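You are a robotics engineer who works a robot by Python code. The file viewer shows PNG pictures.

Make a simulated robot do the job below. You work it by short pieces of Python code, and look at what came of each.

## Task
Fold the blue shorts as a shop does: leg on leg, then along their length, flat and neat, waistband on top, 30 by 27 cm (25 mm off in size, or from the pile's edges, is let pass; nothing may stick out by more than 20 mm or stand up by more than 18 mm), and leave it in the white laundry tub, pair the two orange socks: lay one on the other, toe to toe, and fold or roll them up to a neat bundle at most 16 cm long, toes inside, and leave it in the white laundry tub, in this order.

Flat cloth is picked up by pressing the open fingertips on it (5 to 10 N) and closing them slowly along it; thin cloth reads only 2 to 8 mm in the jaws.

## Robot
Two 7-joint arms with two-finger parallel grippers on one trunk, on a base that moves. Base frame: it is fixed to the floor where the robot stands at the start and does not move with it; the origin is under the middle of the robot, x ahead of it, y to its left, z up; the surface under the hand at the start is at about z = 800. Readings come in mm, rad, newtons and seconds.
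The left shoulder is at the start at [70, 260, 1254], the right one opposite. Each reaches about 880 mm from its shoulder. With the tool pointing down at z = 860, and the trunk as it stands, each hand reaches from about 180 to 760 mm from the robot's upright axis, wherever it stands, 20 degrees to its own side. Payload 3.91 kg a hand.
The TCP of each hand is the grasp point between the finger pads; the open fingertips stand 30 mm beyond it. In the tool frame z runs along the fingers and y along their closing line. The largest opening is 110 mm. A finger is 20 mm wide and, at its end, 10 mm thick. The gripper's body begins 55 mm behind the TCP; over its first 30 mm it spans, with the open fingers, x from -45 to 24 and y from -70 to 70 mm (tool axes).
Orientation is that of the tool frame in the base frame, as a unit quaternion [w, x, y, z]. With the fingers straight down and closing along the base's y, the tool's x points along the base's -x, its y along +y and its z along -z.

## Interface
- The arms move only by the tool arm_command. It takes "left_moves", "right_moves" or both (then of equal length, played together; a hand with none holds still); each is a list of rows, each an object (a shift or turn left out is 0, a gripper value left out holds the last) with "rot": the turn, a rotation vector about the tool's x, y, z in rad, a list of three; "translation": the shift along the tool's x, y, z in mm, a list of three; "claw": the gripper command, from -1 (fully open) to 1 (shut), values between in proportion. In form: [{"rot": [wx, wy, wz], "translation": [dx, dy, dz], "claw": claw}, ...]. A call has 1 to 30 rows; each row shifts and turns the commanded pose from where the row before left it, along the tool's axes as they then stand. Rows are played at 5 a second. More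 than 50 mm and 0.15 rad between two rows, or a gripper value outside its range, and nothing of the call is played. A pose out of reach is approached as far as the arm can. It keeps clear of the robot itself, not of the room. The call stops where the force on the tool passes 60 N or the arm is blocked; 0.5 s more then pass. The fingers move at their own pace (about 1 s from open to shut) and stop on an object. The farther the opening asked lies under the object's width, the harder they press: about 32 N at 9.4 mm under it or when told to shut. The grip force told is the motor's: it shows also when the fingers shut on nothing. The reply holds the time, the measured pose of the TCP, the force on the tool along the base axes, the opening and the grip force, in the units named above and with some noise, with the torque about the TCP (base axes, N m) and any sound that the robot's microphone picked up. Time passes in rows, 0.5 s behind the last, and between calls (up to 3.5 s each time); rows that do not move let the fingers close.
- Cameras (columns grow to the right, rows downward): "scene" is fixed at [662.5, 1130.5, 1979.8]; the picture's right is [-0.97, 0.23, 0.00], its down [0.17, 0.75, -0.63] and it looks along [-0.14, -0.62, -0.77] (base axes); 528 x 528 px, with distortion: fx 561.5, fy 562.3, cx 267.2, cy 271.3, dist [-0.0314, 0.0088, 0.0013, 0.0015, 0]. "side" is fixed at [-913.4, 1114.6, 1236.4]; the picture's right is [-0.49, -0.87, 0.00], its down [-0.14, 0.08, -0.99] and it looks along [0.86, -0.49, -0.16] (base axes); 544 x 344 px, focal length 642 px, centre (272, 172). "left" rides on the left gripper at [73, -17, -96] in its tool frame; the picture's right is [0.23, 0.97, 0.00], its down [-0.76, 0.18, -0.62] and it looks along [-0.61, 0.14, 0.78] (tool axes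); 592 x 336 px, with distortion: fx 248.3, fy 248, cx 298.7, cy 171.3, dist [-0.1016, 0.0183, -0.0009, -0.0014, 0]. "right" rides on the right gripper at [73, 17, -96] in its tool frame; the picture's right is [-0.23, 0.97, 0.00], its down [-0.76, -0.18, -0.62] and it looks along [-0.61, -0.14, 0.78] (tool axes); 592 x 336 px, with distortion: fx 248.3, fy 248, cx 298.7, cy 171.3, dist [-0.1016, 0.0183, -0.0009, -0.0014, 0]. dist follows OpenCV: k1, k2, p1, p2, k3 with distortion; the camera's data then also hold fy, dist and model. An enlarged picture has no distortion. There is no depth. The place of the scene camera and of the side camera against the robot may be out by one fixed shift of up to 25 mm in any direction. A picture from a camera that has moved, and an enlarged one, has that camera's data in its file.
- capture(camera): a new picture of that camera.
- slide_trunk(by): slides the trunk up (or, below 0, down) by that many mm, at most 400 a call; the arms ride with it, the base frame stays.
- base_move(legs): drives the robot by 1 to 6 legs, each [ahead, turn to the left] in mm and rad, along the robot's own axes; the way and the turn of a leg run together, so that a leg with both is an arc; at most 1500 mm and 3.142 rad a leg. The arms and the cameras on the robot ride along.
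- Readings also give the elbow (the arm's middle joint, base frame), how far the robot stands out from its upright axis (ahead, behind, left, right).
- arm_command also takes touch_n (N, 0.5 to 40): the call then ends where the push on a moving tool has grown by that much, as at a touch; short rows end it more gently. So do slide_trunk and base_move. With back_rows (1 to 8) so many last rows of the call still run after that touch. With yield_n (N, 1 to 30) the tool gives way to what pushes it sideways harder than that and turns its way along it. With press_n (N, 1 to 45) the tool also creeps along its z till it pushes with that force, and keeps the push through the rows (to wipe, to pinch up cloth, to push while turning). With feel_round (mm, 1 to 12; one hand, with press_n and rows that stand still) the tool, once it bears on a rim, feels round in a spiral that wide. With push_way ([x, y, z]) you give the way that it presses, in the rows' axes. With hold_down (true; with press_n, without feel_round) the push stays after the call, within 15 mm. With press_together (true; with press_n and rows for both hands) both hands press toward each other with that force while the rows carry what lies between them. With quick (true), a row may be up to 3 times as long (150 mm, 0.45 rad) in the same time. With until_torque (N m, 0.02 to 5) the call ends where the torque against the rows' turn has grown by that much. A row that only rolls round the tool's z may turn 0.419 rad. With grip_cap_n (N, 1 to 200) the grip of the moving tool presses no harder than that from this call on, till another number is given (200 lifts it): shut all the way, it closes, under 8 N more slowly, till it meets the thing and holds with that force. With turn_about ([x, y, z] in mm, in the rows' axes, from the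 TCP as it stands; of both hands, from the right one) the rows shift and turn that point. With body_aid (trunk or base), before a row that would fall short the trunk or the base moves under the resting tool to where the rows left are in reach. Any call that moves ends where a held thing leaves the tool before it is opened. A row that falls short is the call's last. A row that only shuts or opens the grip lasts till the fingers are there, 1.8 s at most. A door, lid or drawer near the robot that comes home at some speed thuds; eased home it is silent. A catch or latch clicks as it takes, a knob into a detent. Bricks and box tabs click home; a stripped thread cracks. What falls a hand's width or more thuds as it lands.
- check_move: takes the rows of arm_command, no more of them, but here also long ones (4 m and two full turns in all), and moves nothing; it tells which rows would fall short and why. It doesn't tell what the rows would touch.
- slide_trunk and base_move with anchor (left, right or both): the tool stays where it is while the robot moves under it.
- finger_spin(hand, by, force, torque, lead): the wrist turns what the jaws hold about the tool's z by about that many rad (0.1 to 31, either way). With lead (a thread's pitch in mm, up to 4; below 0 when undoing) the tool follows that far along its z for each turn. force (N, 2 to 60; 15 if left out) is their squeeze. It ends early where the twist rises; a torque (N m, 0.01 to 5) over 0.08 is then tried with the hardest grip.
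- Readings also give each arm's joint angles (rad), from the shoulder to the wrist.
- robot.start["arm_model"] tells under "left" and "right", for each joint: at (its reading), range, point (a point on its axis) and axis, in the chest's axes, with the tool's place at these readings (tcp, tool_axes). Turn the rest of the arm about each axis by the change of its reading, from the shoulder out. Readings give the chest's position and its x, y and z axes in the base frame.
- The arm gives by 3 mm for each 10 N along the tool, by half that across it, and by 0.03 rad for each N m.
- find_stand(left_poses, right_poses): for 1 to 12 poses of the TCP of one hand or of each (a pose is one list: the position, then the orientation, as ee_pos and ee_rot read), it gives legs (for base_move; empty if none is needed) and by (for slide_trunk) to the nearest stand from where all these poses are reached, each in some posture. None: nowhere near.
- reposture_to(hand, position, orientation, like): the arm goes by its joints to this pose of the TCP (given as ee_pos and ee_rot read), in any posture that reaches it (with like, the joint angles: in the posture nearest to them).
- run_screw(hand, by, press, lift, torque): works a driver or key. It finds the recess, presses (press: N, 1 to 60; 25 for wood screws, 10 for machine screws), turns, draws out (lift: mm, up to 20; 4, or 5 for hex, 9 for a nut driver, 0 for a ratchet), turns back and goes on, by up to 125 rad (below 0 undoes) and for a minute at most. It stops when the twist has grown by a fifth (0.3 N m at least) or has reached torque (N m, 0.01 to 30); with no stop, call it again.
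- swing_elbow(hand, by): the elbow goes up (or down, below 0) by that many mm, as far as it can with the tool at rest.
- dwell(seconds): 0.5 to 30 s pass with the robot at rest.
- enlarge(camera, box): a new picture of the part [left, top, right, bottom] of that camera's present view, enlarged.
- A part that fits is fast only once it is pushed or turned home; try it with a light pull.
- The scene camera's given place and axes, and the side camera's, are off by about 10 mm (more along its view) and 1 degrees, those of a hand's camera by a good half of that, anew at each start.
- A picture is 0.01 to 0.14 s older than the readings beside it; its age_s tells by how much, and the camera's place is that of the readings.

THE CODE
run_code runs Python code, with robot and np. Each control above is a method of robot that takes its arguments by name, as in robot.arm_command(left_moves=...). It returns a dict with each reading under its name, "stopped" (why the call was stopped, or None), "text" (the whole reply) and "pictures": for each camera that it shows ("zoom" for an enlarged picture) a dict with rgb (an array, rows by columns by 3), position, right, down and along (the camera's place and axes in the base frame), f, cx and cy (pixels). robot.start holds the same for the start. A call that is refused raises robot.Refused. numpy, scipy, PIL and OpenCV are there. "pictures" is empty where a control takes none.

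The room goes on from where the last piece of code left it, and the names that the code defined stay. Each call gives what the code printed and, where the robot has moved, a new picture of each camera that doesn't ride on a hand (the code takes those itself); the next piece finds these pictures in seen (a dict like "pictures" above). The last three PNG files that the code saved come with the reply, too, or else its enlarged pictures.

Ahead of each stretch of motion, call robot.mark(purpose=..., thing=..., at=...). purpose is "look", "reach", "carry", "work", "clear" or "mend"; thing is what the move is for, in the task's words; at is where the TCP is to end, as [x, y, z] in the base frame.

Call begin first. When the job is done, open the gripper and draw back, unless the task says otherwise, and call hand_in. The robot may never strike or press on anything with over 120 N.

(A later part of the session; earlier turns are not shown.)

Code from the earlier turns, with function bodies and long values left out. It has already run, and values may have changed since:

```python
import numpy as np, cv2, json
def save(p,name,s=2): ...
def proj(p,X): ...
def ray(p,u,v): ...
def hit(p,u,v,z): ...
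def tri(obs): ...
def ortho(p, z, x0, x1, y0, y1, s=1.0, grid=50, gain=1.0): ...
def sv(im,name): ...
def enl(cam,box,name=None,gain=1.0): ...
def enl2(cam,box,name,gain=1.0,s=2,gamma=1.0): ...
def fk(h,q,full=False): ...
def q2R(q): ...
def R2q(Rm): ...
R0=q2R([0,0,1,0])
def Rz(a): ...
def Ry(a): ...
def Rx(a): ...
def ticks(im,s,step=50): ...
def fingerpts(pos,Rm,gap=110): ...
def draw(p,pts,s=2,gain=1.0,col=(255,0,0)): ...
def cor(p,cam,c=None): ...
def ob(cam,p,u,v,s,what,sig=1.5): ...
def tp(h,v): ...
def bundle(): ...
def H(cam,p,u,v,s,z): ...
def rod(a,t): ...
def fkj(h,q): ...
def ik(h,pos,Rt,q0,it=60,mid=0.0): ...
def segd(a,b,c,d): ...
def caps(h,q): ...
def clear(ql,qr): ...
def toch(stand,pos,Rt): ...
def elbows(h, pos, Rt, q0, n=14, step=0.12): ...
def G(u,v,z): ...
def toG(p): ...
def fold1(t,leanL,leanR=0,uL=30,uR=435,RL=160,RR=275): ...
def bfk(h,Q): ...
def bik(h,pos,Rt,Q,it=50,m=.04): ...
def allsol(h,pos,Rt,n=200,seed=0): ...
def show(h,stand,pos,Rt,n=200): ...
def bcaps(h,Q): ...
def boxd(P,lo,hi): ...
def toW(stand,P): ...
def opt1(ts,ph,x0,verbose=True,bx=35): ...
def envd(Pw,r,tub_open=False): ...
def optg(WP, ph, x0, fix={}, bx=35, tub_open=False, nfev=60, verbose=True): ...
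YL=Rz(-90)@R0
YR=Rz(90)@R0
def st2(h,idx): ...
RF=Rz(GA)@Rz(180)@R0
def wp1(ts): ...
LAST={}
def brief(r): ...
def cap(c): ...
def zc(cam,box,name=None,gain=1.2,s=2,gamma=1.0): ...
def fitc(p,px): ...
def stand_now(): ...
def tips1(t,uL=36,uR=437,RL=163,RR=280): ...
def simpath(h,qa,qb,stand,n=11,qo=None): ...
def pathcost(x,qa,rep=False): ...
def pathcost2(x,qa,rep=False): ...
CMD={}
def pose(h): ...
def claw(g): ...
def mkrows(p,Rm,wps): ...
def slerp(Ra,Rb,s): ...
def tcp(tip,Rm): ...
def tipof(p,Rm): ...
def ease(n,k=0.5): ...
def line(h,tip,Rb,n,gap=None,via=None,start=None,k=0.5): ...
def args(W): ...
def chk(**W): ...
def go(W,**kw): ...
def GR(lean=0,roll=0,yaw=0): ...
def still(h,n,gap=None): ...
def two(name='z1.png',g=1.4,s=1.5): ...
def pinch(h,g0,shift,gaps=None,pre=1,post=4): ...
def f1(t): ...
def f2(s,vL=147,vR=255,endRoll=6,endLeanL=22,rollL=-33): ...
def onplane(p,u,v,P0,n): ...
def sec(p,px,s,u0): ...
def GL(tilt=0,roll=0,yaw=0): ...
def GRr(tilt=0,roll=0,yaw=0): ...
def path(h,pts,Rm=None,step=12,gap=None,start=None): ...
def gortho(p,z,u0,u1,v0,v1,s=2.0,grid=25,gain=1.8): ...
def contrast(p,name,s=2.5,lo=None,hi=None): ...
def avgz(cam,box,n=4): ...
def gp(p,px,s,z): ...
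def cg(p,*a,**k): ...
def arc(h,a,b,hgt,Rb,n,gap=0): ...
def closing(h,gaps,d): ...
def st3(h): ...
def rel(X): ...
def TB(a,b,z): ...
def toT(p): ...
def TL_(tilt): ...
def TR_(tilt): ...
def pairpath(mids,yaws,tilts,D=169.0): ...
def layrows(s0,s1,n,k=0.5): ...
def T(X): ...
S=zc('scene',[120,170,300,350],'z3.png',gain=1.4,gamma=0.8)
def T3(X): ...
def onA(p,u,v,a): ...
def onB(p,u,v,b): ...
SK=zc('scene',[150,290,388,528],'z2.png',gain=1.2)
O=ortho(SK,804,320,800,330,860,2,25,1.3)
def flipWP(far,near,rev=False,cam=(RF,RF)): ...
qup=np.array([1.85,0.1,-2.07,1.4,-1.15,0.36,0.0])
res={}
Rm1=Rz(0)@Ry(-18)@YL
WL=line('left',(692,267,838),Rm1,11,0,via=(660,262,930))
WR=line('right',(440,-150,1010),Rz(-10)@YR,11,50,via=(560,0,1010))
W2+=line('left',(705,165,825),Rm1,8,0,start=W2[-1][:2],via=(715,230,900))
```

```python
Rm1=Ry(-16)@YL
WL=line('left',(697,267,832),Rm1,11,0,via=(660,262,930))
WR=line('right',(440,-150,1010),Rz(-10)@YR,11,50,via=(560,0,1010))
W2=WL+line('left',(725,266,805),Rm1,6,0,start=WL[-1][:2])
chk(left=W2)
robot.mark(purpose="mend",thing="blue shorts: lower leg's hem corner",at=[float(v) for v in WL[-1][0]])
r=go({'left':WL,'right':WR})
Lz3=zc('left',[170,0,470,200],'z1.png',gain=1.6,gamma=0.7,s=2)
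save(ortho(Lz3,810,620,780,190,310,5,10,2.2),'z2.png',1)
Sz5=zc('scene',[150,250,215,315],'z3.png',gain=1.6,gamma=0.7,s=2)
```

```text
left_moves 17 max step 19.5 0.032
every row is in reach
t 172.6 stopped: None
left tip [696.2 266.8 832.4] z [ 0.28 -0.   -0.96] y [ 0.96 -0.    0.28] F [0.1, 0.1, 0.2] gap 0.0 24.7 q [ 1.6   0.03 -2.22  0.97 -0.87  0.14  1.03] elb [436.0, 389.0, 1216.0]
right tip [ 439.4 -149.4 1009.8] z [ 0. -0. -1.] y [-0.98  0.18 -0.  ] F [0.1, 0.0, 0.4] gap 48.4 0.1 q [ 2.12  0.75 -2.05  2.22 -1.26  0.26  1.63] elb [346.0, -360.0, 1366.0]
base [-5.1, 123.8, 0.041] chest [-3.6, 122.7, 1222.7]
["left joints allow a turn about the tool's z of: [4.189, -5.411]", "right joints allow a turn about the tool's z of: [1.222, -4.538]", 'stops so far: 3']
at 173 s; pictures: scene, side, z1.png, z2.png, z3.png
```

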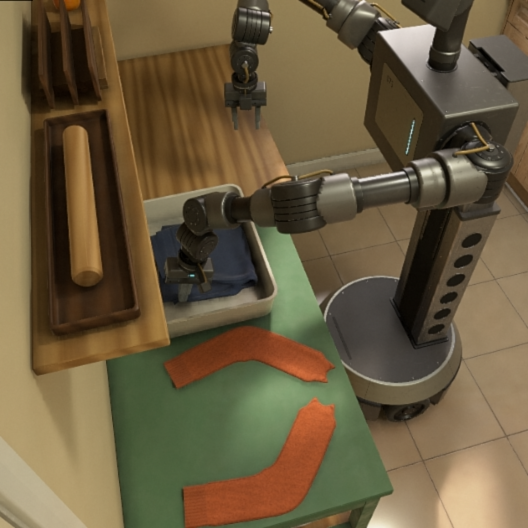

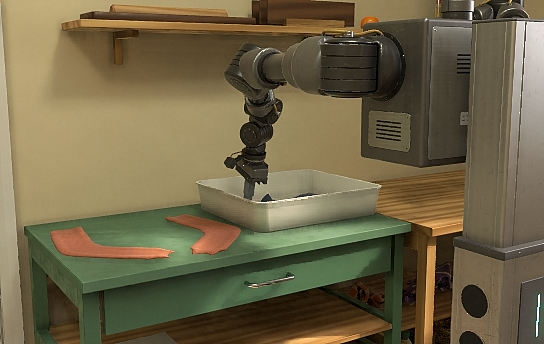

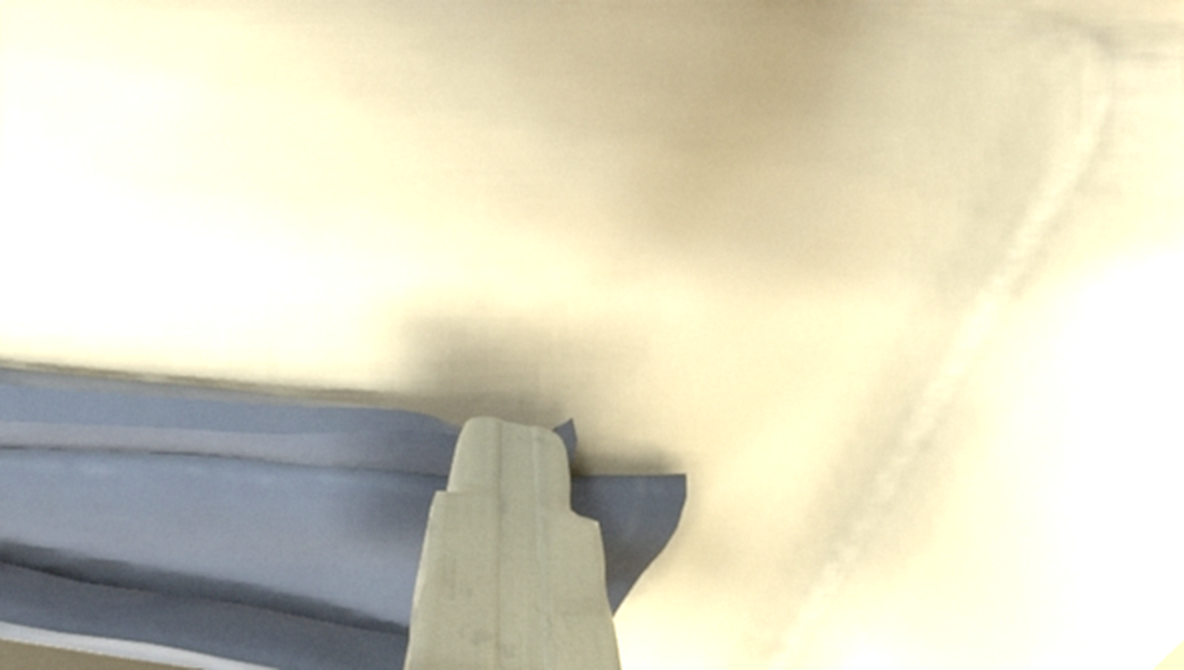

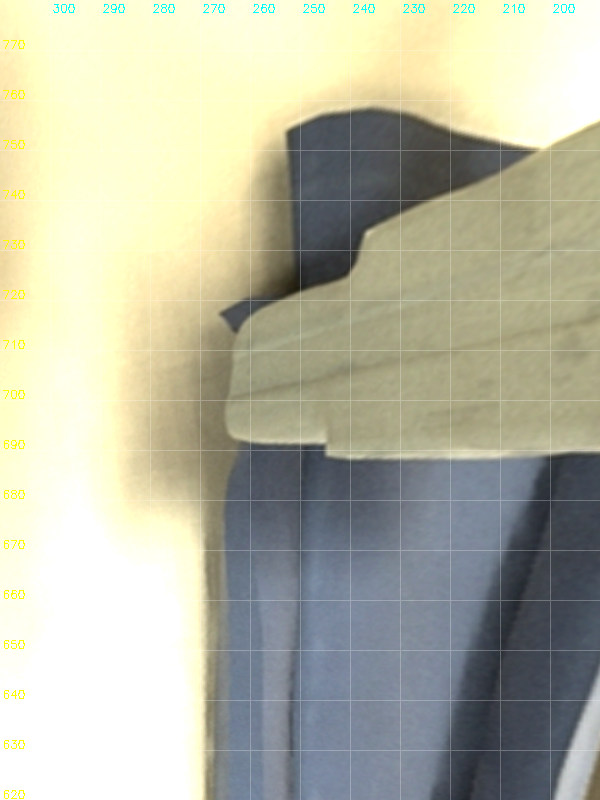

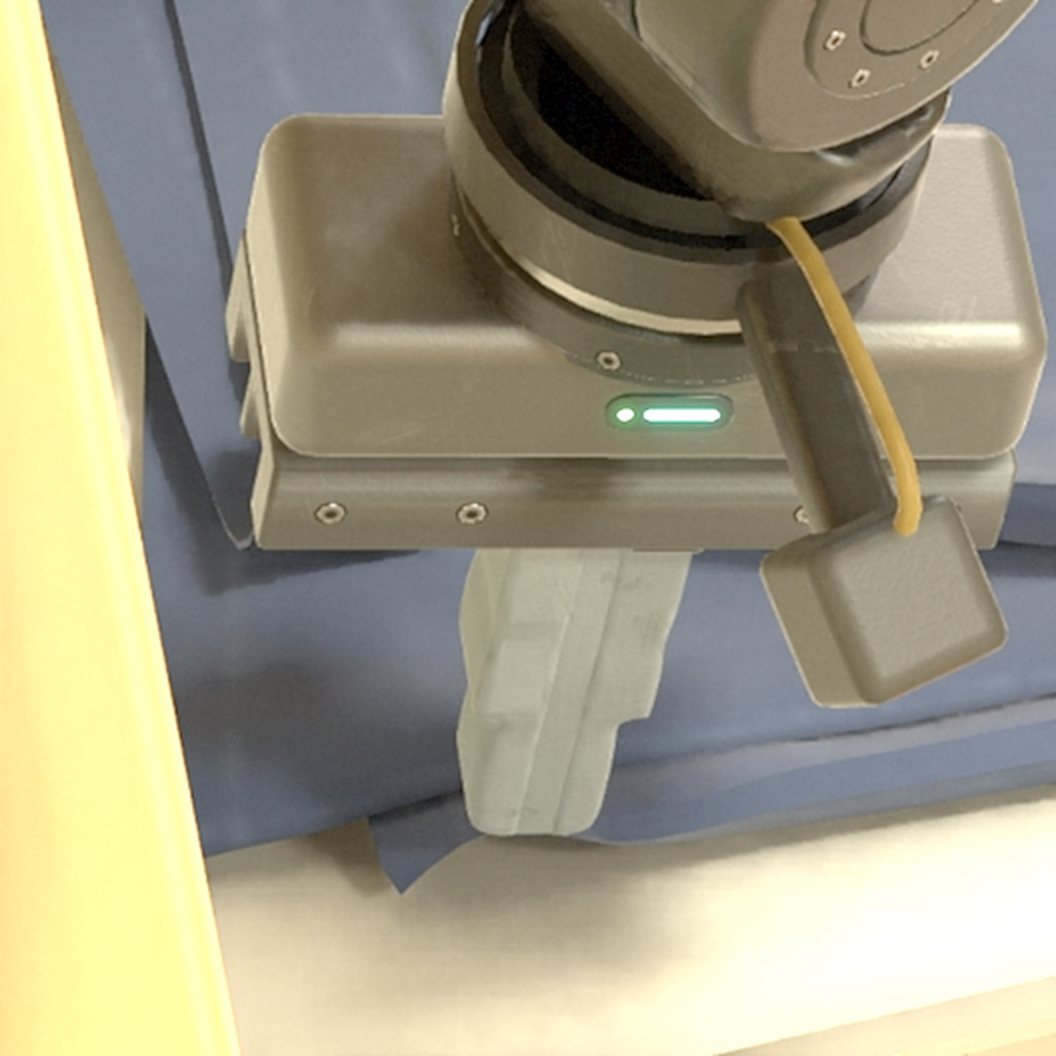

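```python
robot.mark(purpose="mend",thing="blue shorts: draw the lower leg's hem level",at=[float(v) for v in tcp((720,265,806),Rm1)])
r=go({'left':line('left',(693,265.3,812),Rm1,3,0)})
W=still('left',4,0)+closing('left',[0]*4,(3.5,0,0))
pw=[float(v) for v in Rm1.T@np.array([0,0,-1.])]
r=go({'left':W},press_n=5,push_way=pw)
Lz4=zc('left',[170,0,470,200],'z1.png',gain=1.6,gamma=0.7,s=2)
save(ortho(Lz4,810,620,790,190,310,5,10,2.2),'z2.png',1)
Sz6=zc('scene',[150,230,260,320],'z3.png',gain=1.6,gamma=0.7,s=2)
```

```text
t 173.6 stopped: None
left tip [692.9 265.  812.9] z [ 0.28 -0.   -0.96] y [ 0.96 -0.    0.28] F [-0.4, -0.1, 0.7] gap 0.0 25.1 q [ 1.56  0.03 -2.22  0.95 -0.86  0.12  1.03] elb [435.0, 386.0, 1201.0]
right tip [ 439.6 -149.2 1009.7] z [ 0. -0. -1.] y [-0.98  0.18 -0.  ] F [0.1, 0.0, 0.2] gap 48.4 0.0 q [ 2.12  0.74 -2.05  2.22 -1.26  0.26  1.63] elb [346.0, -360.0, 1366.0]
base [-5.1, 123.8, 0.041] chest [-3.3, 122.9, 1222.7]
["left joints allow a turn about the tool's z of: [4.189, -5.411]", 'stops so far: 3']
t 176.1 stopped: None
left tip [706.2 264.5 808.6] z [ 0.28 -0.   -0.96] y [ 0.96 -0.    0.28] F [-1.8, -0.1, 5.0] gap 0.0 24.8 q [ 1.53 -0.02 -2.24  0.82 -0.85  0.18  0.98] elb [434.0, 370.0, 1189.0]
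right tip [ 439.2 -149.8 1010.1] z [ 0. -0. -1.] y [-0.98  0.18 -0.  ] F [0.2, 0.1, 0.2] gap 48.4 0.1 q [ 2.12  0.75 -2.05  2.22 -1.26  0.26  1.63] elb [346.0, -361.0, 1366.0]
base [-5.1, 123.8, 0.041] chest [-4.2, 122.7, 1222.7]
["left joints allow a turn about the tool's z of: [4.189, -5.236]", 'stops so far: 3']
at 178 s; pictures: scene, side, z1.png, z2.png, z3.png
```

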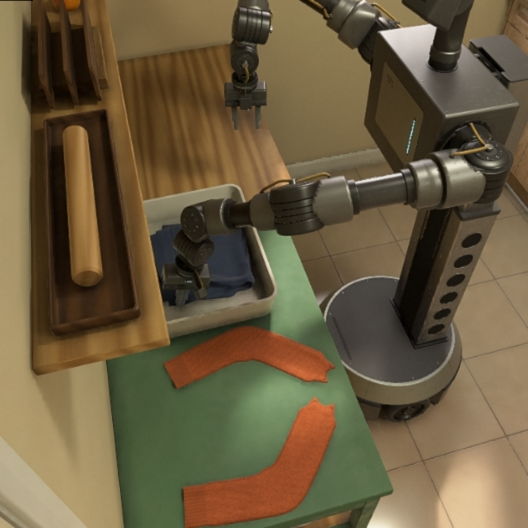

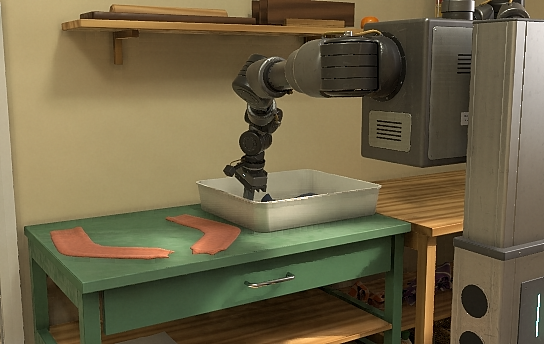

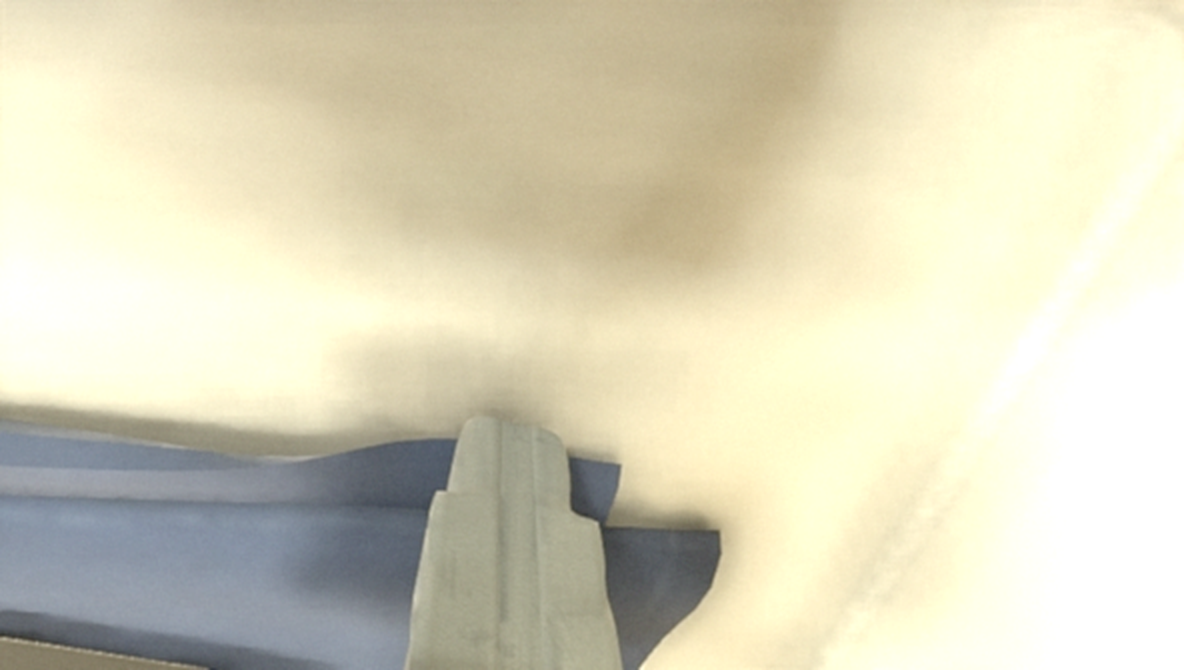

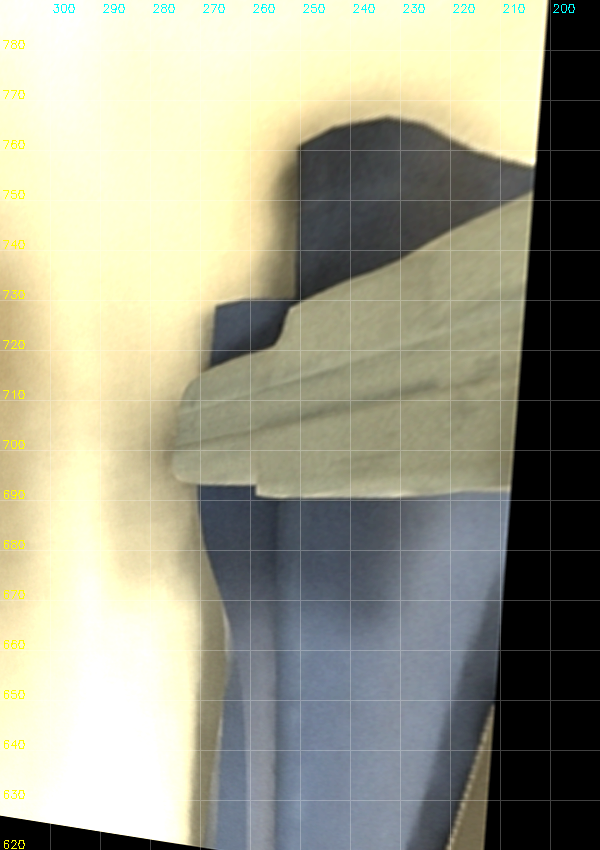

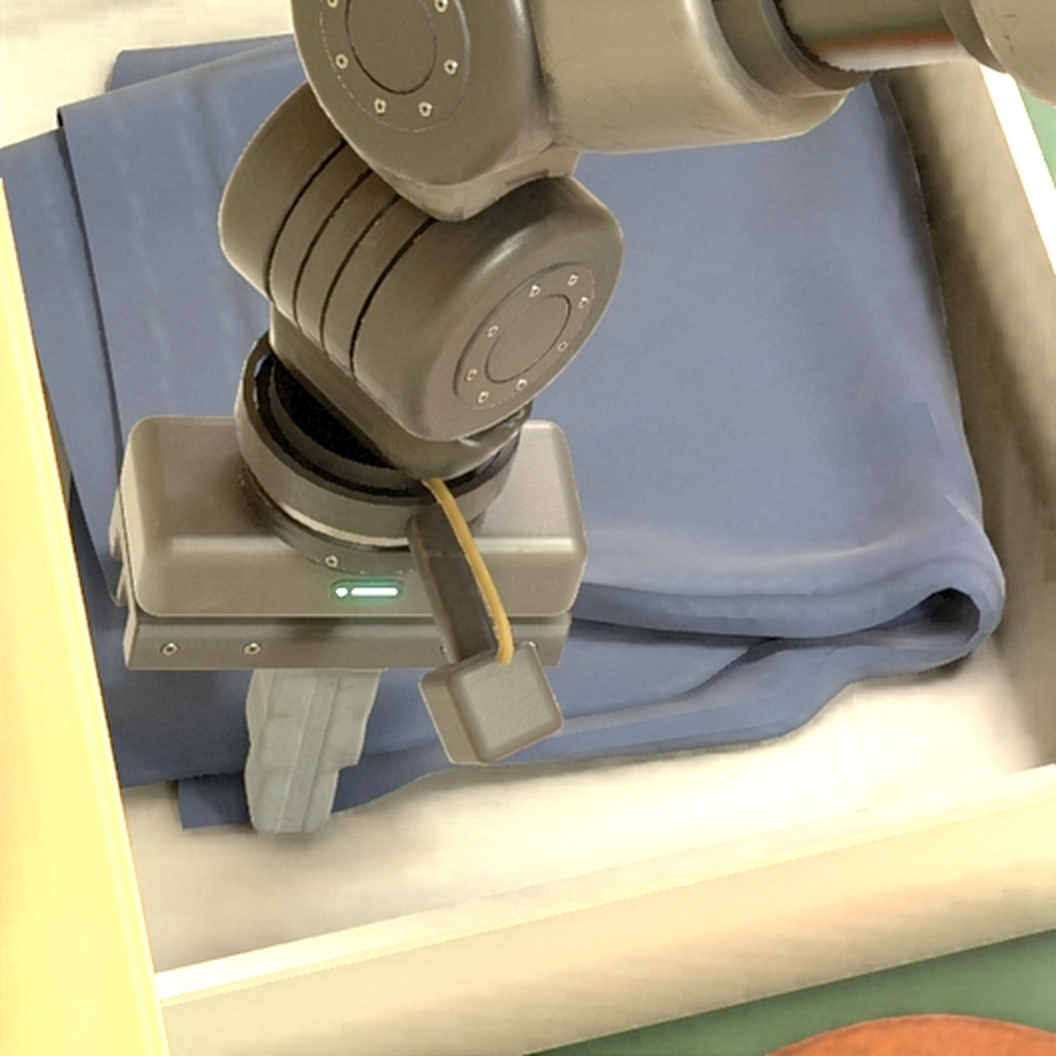

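```python
S2=zc('scene',[120,170,300,350],None)
o1=ortho(S,815,480,780,-40,300,2.2,50,1.8); o2=ortho(S2,815,480,780,-40,300,2.2,50,1.8)
save(np.hstack([o1,o2]),'z1.png',1)
Lf=cap('left'); save(np.clip(255*(Lf['rgb']/255.)**0.7*1.5,0,255).astype(np.uint8),'z2.png',2)
X,e=tri([(Lz4,621/2,464/2),(Sz6,182/2,828/2)]); print('lower corner',np.round(X),T3(X),e)
X,e=tri([(Lz4,605/2,526/2),(Sz6,178/2,780/2)]); print('crossing',np.round(X),T3(X),e)
print(T3(hit(Lz4,720/2,532/2,808)),T3(hit(Lz3,686/2,475/2,808)))
```

```text
lower corner [733. 263. 804.] [250. 302. 804.] [np.float64(0.7), np.float64(0.7)]
crossing [732. 249. 808.] [249. 288. 808.] [np.float64(0.4), np.float64(0.4)]
[280. 286. 808.] [273. 289. 808.]
at 178 s; pictures: z1.png, z2.png
```

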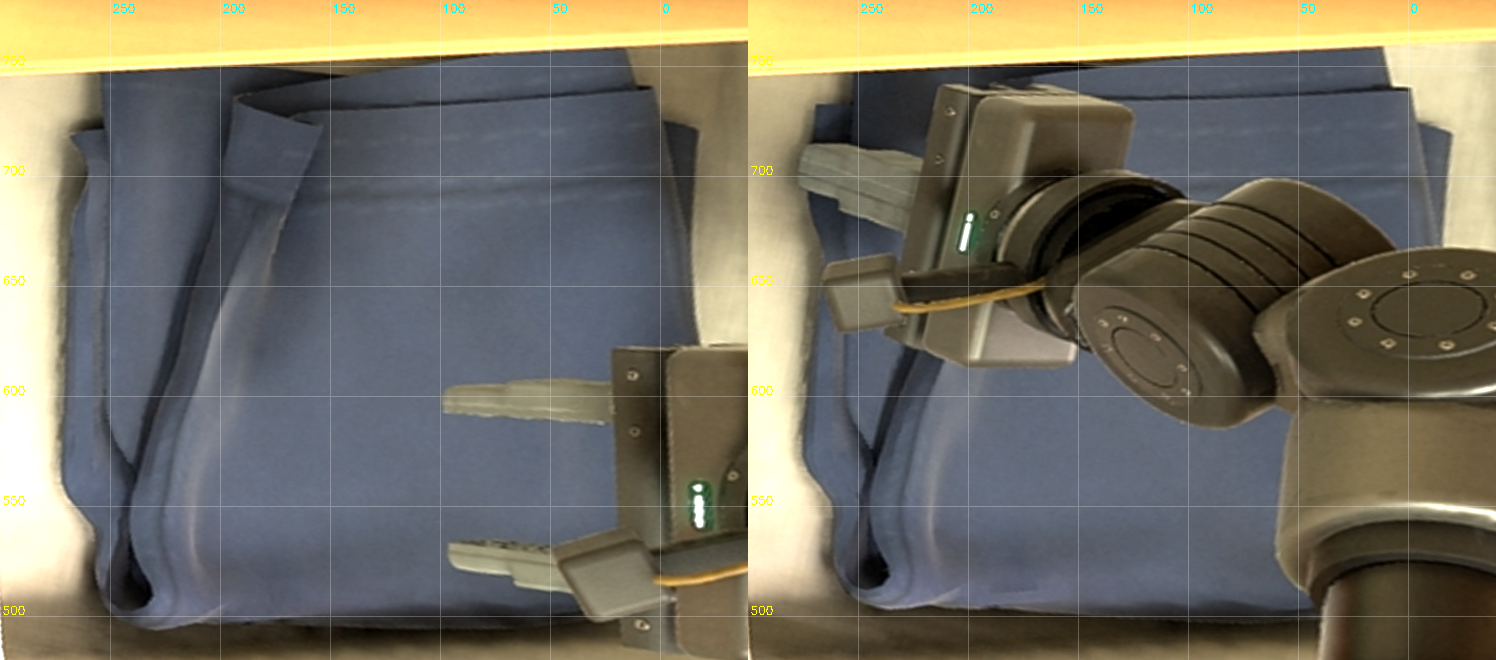

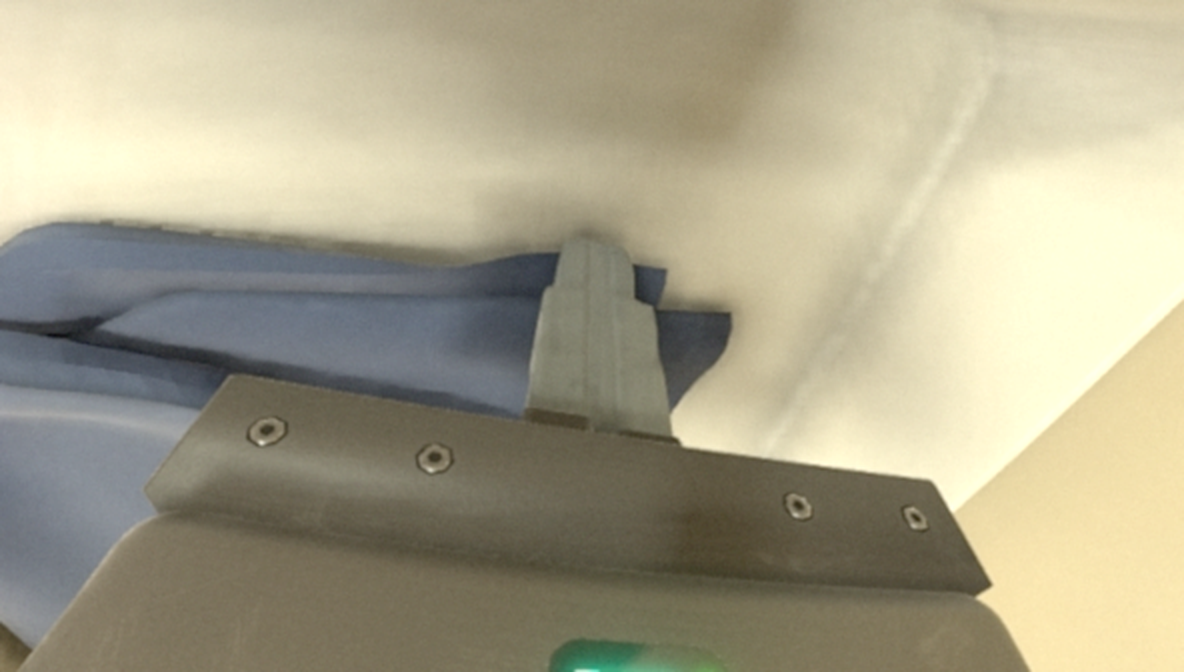

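```python
CMD.clear()
W=still('left',1,0)+closing('left',[0]*4,(2.8,0.5,0))
r=go({'left':W},press_n=5,push_way=pw)
Lz5=zc('left',[170,0,470,200],'z1.png',gain=1.6,gamma=0.7,s=2)
save(ortho(Lz5,808,620,790,190,310,5,10,2.2),'z2.png',1)
Sz7=zc('scene',[150,230,260,320],'z3.png',gain=1.6,gamma=0.7,s=2)
```

```text
t 179.5 stopped: None
left tip [717.3 266.2 808.6] z [ 0.28 -0.   -0.96] y [ 0.96 -0.    0.28] F [-1.6, -0.8, 4.1] gap 0.0 24.5 q [ 1.52 -0.05 -2.27  0.72 -0.84  0.24  0.94] elb [432.0, 358.0, 1182.0]
right tip [ 439.3 -149.9 1010.1] z [ 0. -0. -1.] y [-0.98  0.18 -0.  ] F [0.1, 0.0, 0.2] gap 48.4 0.1 q [ 2.12  0.75 -2.05  2.22 -1.26  0.26  1.63] elb [346.0, -361.0, 1366.0]
base [-5.1, 123.8, 0.041] chest [-4.1, 122.6, 1222.7]
["left joints allow a turn about the tool's z of: [4.189, -5.236]", 'stops so far: 3']
at 180 s; pictures: scene, side, z1.png, z2.png, z3.png
```

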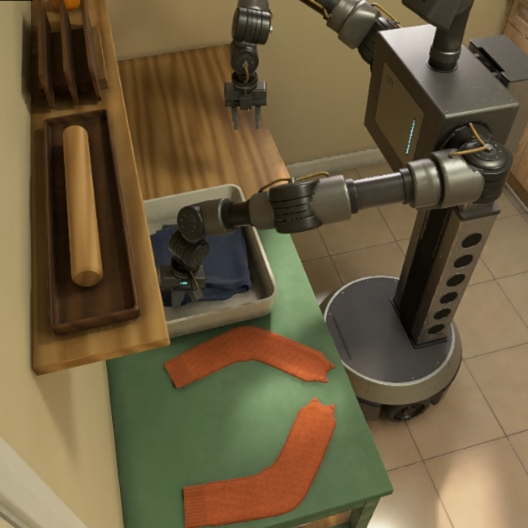

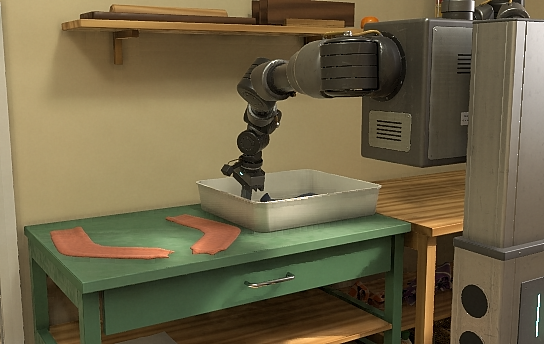

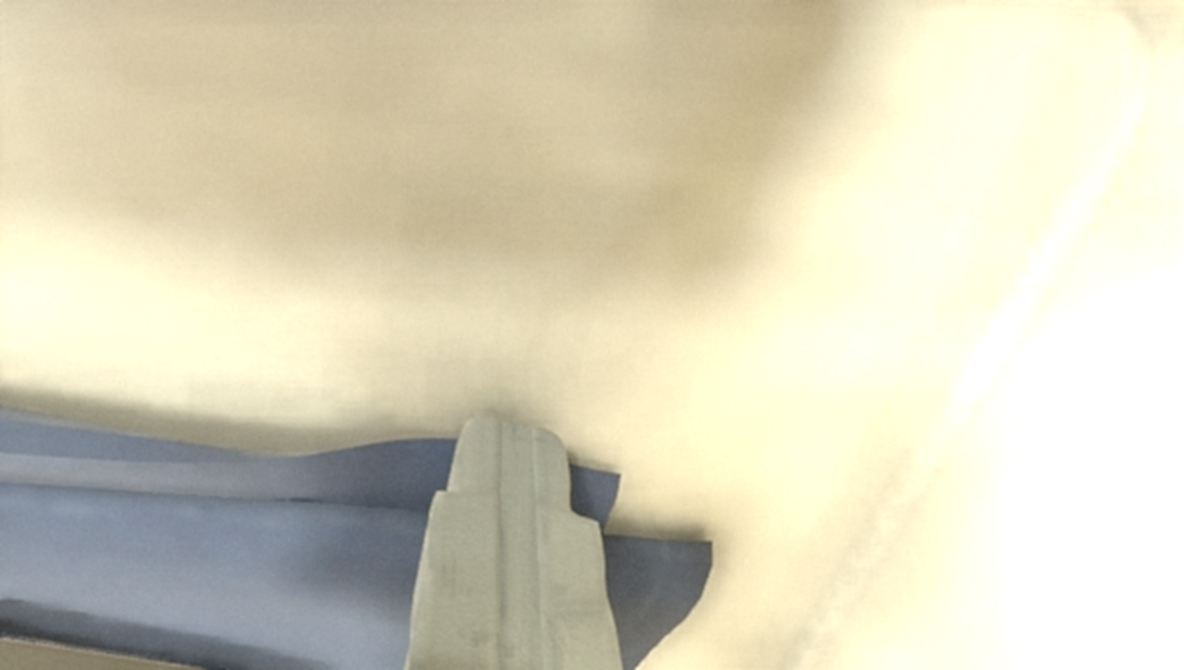

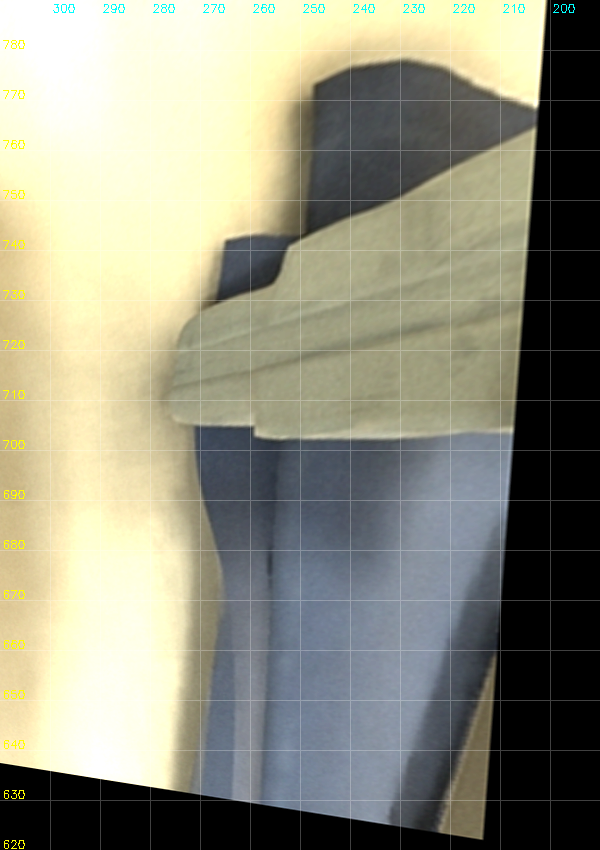

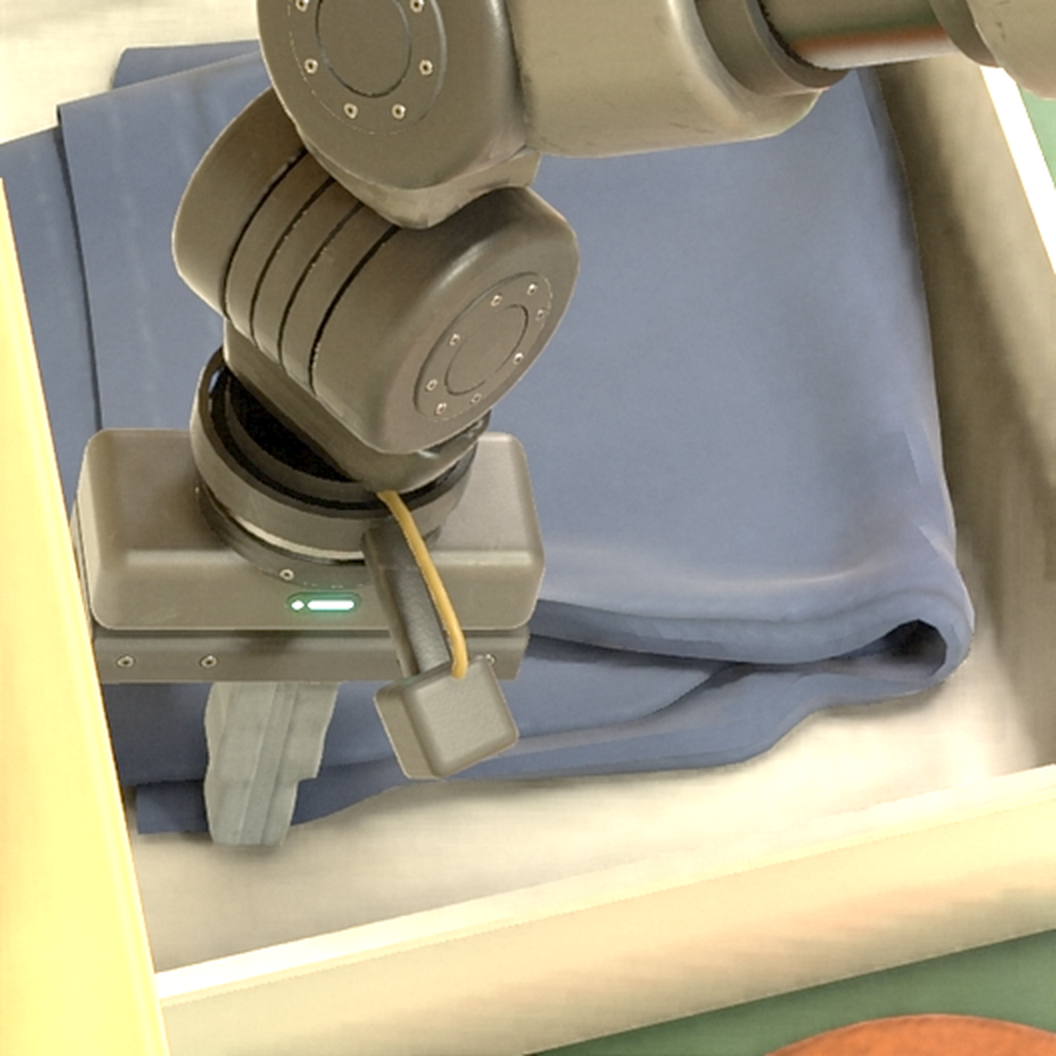

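```python
def twof(far,near,dz):
    far=np.array(far,float); near=np.array(near,float); d=far[:2]-near[:2]; L_=np.linalg.norm(d)
    yaw=np.degrees(np.arctan2(d[1],d[0])); tilt=-np.degrees(np.arcsin(dz/L_))
    Rm=Rz(yaw)@Ry(-tilt)@YL
    mid=np.r_[(far[:2]+near[:2])/2,far[2]+dz/2]
    return mid,Rm,L_-10
CMD.clear()
for sh in(0,-15,-30):
    m,Rm,g=twof((715+sh,265,806),(645+sh,244),4); 
    W=path('left',[(715,266,822)],None,8,0)
    W+=line('left',m+[0,0,25],Rm,8,g,start=W[-1][:2]); W+=line('left',m-[0,0,3],Rm,3,g,start=W[-1][:2])
    print(sh,m,g,np.round(Rm[:,1],3)); chk(left=W)
print(LAST.keys())
```

```text
0 [680.  254.5 808. ] 63.08214556237385 [ 0.956  0.287 -0.055]
left_moves 13 max step 11.4 0.069
every row is in reach
-15 [665.  254.5 808. ] 63.08214556237385 [ 0.956  0.287 -0.055]
left_moves 13 max step 11.4 0.069
every row is in reach
-30 [650.  254.5 808. ] 63.08214556237385 [ 0.956  0.287 -0.055]
left_moves 13 max step 11.4 0.069
every row is in reach
dict_keys(['stopped', 't', 'left_ee_pos', 'left_ee_rot', 'left_force', 'left_ft_torque', 'left_finger_gap', 'left_finger_force', 'left_joint angles', 'left_elbow', 'right_ee_pos', 'right_ee_rot', 'right_force', 'right_ft_torque', 'right_finger_gap', 'right_finger_force', 'right_joint angles', 'right_elbow', 'trunk travel left (down, up)', 'robot x, y, heading', 'stands out', 'chest position', 'chest axes', 'stops so far', 'stopped in leg 2', 'stopped in leg 1', "left joints allow a turn about the tool's z of", "right joints allow a turn about the tool's z of", 'left_mean force', 'right_mean force', 'cut short'])
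at 180 s; pictures: scene, side
```

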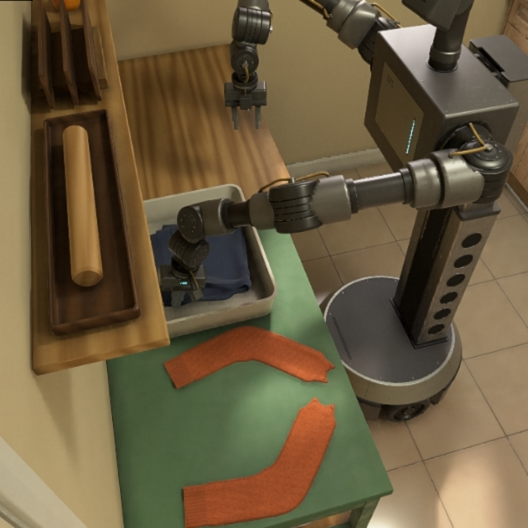

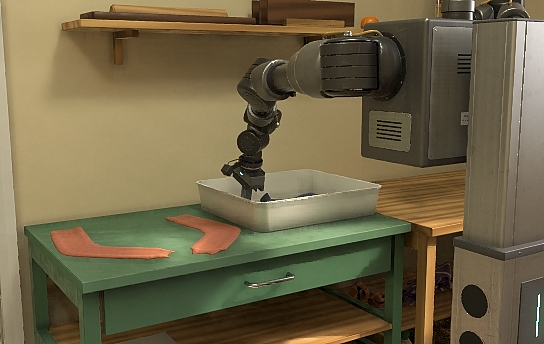

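```python
m,Rm2,g=twof((707,266,806),(637,245),4)
W=path('left',[(717,266,820)],None,6,0)
W+=line('left',m+[0,0,30],Rm2,7,None,start=W[-1][:2],via=(705,264,840))
W=W[:2]+[(w[0],w[1],g) for w in W[2:]]
robot.mark(purpose="mend",thing="blue shorts: slide the upper leg back level with the lower",at=[float(v) for v in tcp(m,Rm2)])
r=go({'left':W})
print(r['left_ft_torque'])
Lz6=cap('left'); save(np.clip(255*(Lz6['rgb']/255.)**0.7*1.5,0,255).astype(np.uint8),'z1.png',2)
Lz7=zc('left',[60,0,540,270],None)
save(ortho(Lz7,811,540,800,170,310,4,10,2.2),'z2.png',1)
Sz8=zc('scene',[150,230,260,320],'z3.png',gain=1.6,gamma=0.7,s=2)
```

```text
t 184.9 stopped: None
left tip [672.9 255.6 835.5] z [-0.05 -0.01 -1.  ] y [ 0.96  0.29 -0.05] F [-0.1, 0.1, 0.4] gap 62.8 0.1 q [ 1.17 -0.13 -0.06  0.33 -0.92 -1.54 -0.25] elb [415.0, 349.0, 1104.0]
right tip [ 439.9 -149.7 1009.9] z [ 0. -0. -1.] y [-0.98  0.18 -0.  ] F [0.2, 0.2, -0.1] gap 48.4 0.1 q [ 2.13  0.75 -2.05  2.22 -1.26  0.26  1.63] elb [345.0, -361.0, 1365.9]
base [-5.1, 123.8, 0.041] chest [-3.4, 122.9, 1221.8]
["left joints allow a turn about the tool's z of: [2.793, -4.887]", 'stops so far: 3']
[0.0, -0.01, 0.0]
at 185 s; pictures: scene, side, z1.png, z2.png, z3.png
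```

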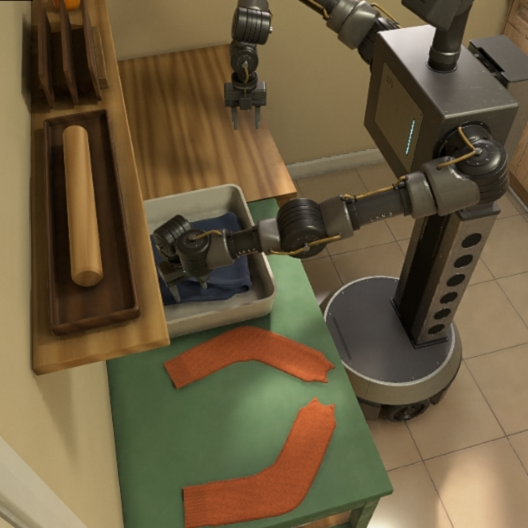

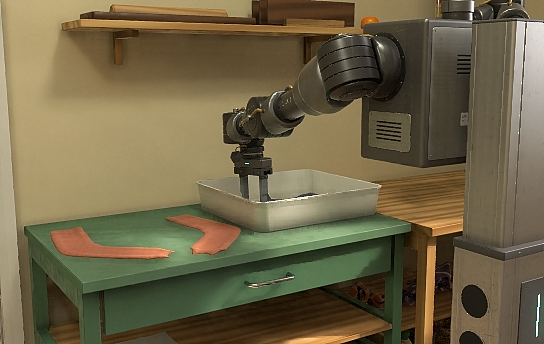

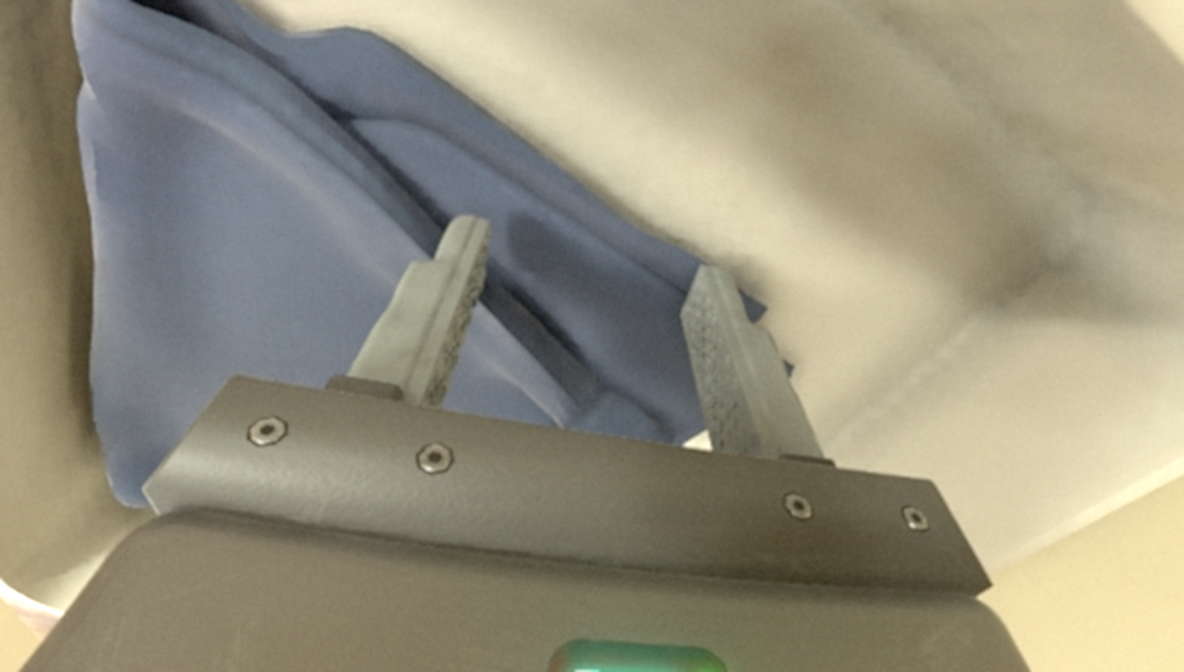

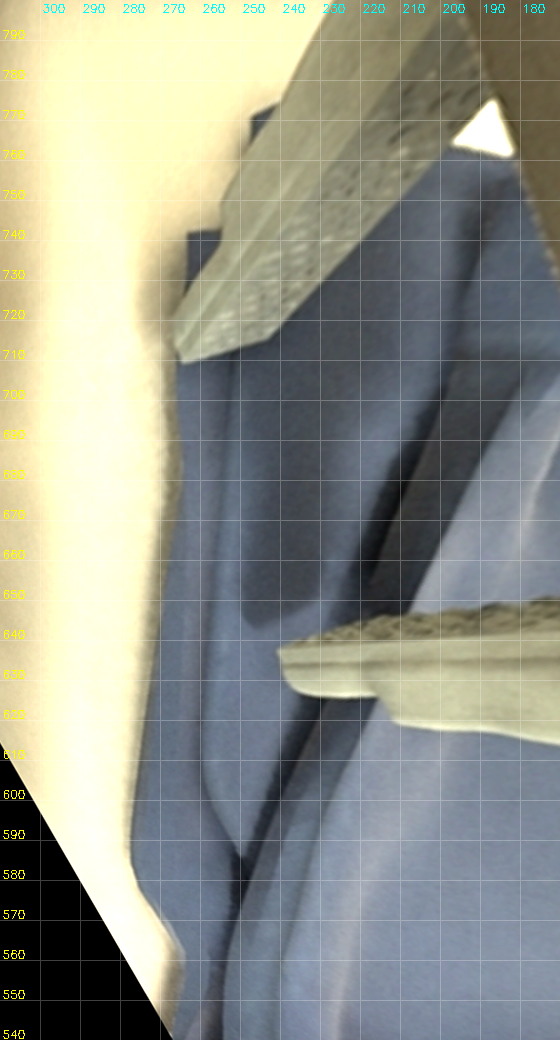

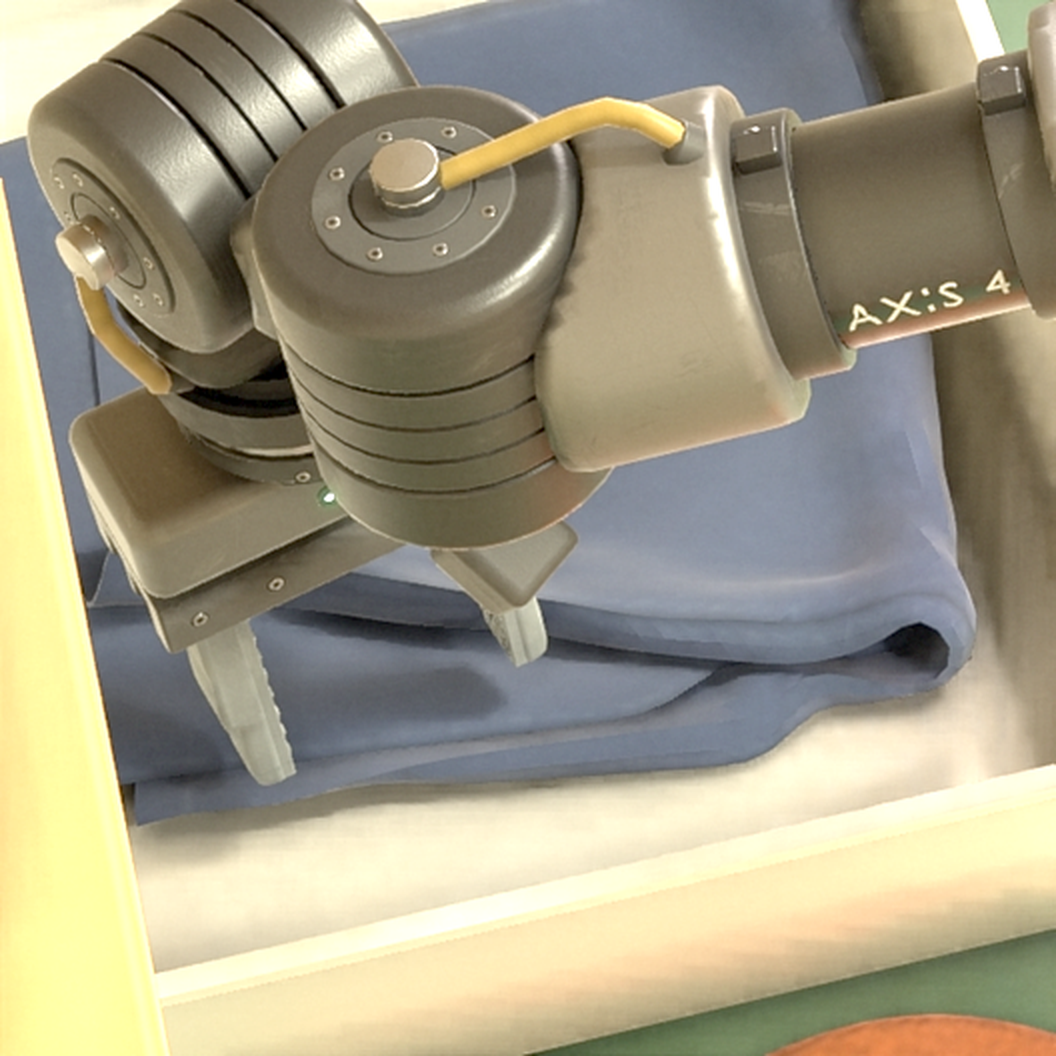

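```python
r=brief(robot.slide_trunk(by=-80,anchor='left')); CMD.clear()
FAR=(718,264.5,806)
m,Rm2,g=twof(FAR,(652,245),4); print(m,g)
W=line('left',m+[0,0,9],Rm2,4,g)
m2,Rm3,g2=twof(FAR,(634,248),4)
chk(left=W+line('left',m-[0,0,4],Rm2,2,g,start=W[-1][:2])+[(tcp(m2-[0,0,4],Rm3),Rm3,g2)])
r=go({'left':W})
print(r['left_ft_torque'])
Lz7=zc('left',[60,0,540,270],'z1.png',gain=1.6,gamma=0.7,s=2)
save(ortho(Lz7,811,540,800,170,310,4,10,2.2),'z2.png',1)
```

```text
t 186.9 stopped: None
left tip [672.6 256.3 836.1] z [-0.05 -0.01 -1.  ] y [ 0.96  0.29 -0.05] F [-0.2, 0.1, 0.3] gap 62.8 0.1 q [ 1.3  -0.14  0.14  0.29 -1.19 -1.74 -0.02] elb [427.0, 351.0, 1071.0]
right tip [ 440.  -149.   930.5] z [ 0. -0. -1.] y [-0.98  0.18 -0.  ] F [0.1, 0.1, 0.2] gap 48.4 0.0 q [ 2.12  0.75 -2.05  2.22 -1.26  0.26  1.63] elb [346.0, -360.0, 1286.0]
base [-5.1, 123.8, 0.041] chest [-3.5, 123.0, 1143.5]
[685.   254.75 808.  ] 58.820418481726776
left_moves 7 max step 9.4 0.094
every row is in reach
t 188.0 stopped: None
left tip [685.1 254.7 816.1] z [-0.06 -0.01 -1.  ] y [ 0.96  0.28 -0.06] F [-0.5, 0.2, 0.1] gap 58.9 0.1 q [ 1.28 -0.15  0.04  0.27 -0.9  -1.65 -0.3 ] elb [426.0, 346.0, 1066.0]
right tip [ 440.1 -149.1  930.1] z [ 0. -0. -1.] y [-0.98  0.18 -0.  ] F [0.5, -0.2, 0.2] gap 48.4 0.1 q [ 2.12  0.75 -2.05  2.22 -1.26  0.26  1.63] elb [346.0, -360.0, 1286.0]
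base [-5.1, 123.8, 0.041] chest [-3.4, 122.9, 1143.5]
["left joints allow a turn about the tool's z of: [2.618, -4.887]", 'stops so far: 3']
[-0.03, -0.06, 0.0]
at 188 s; pictures: scene, side, z1.png, z2.png
```

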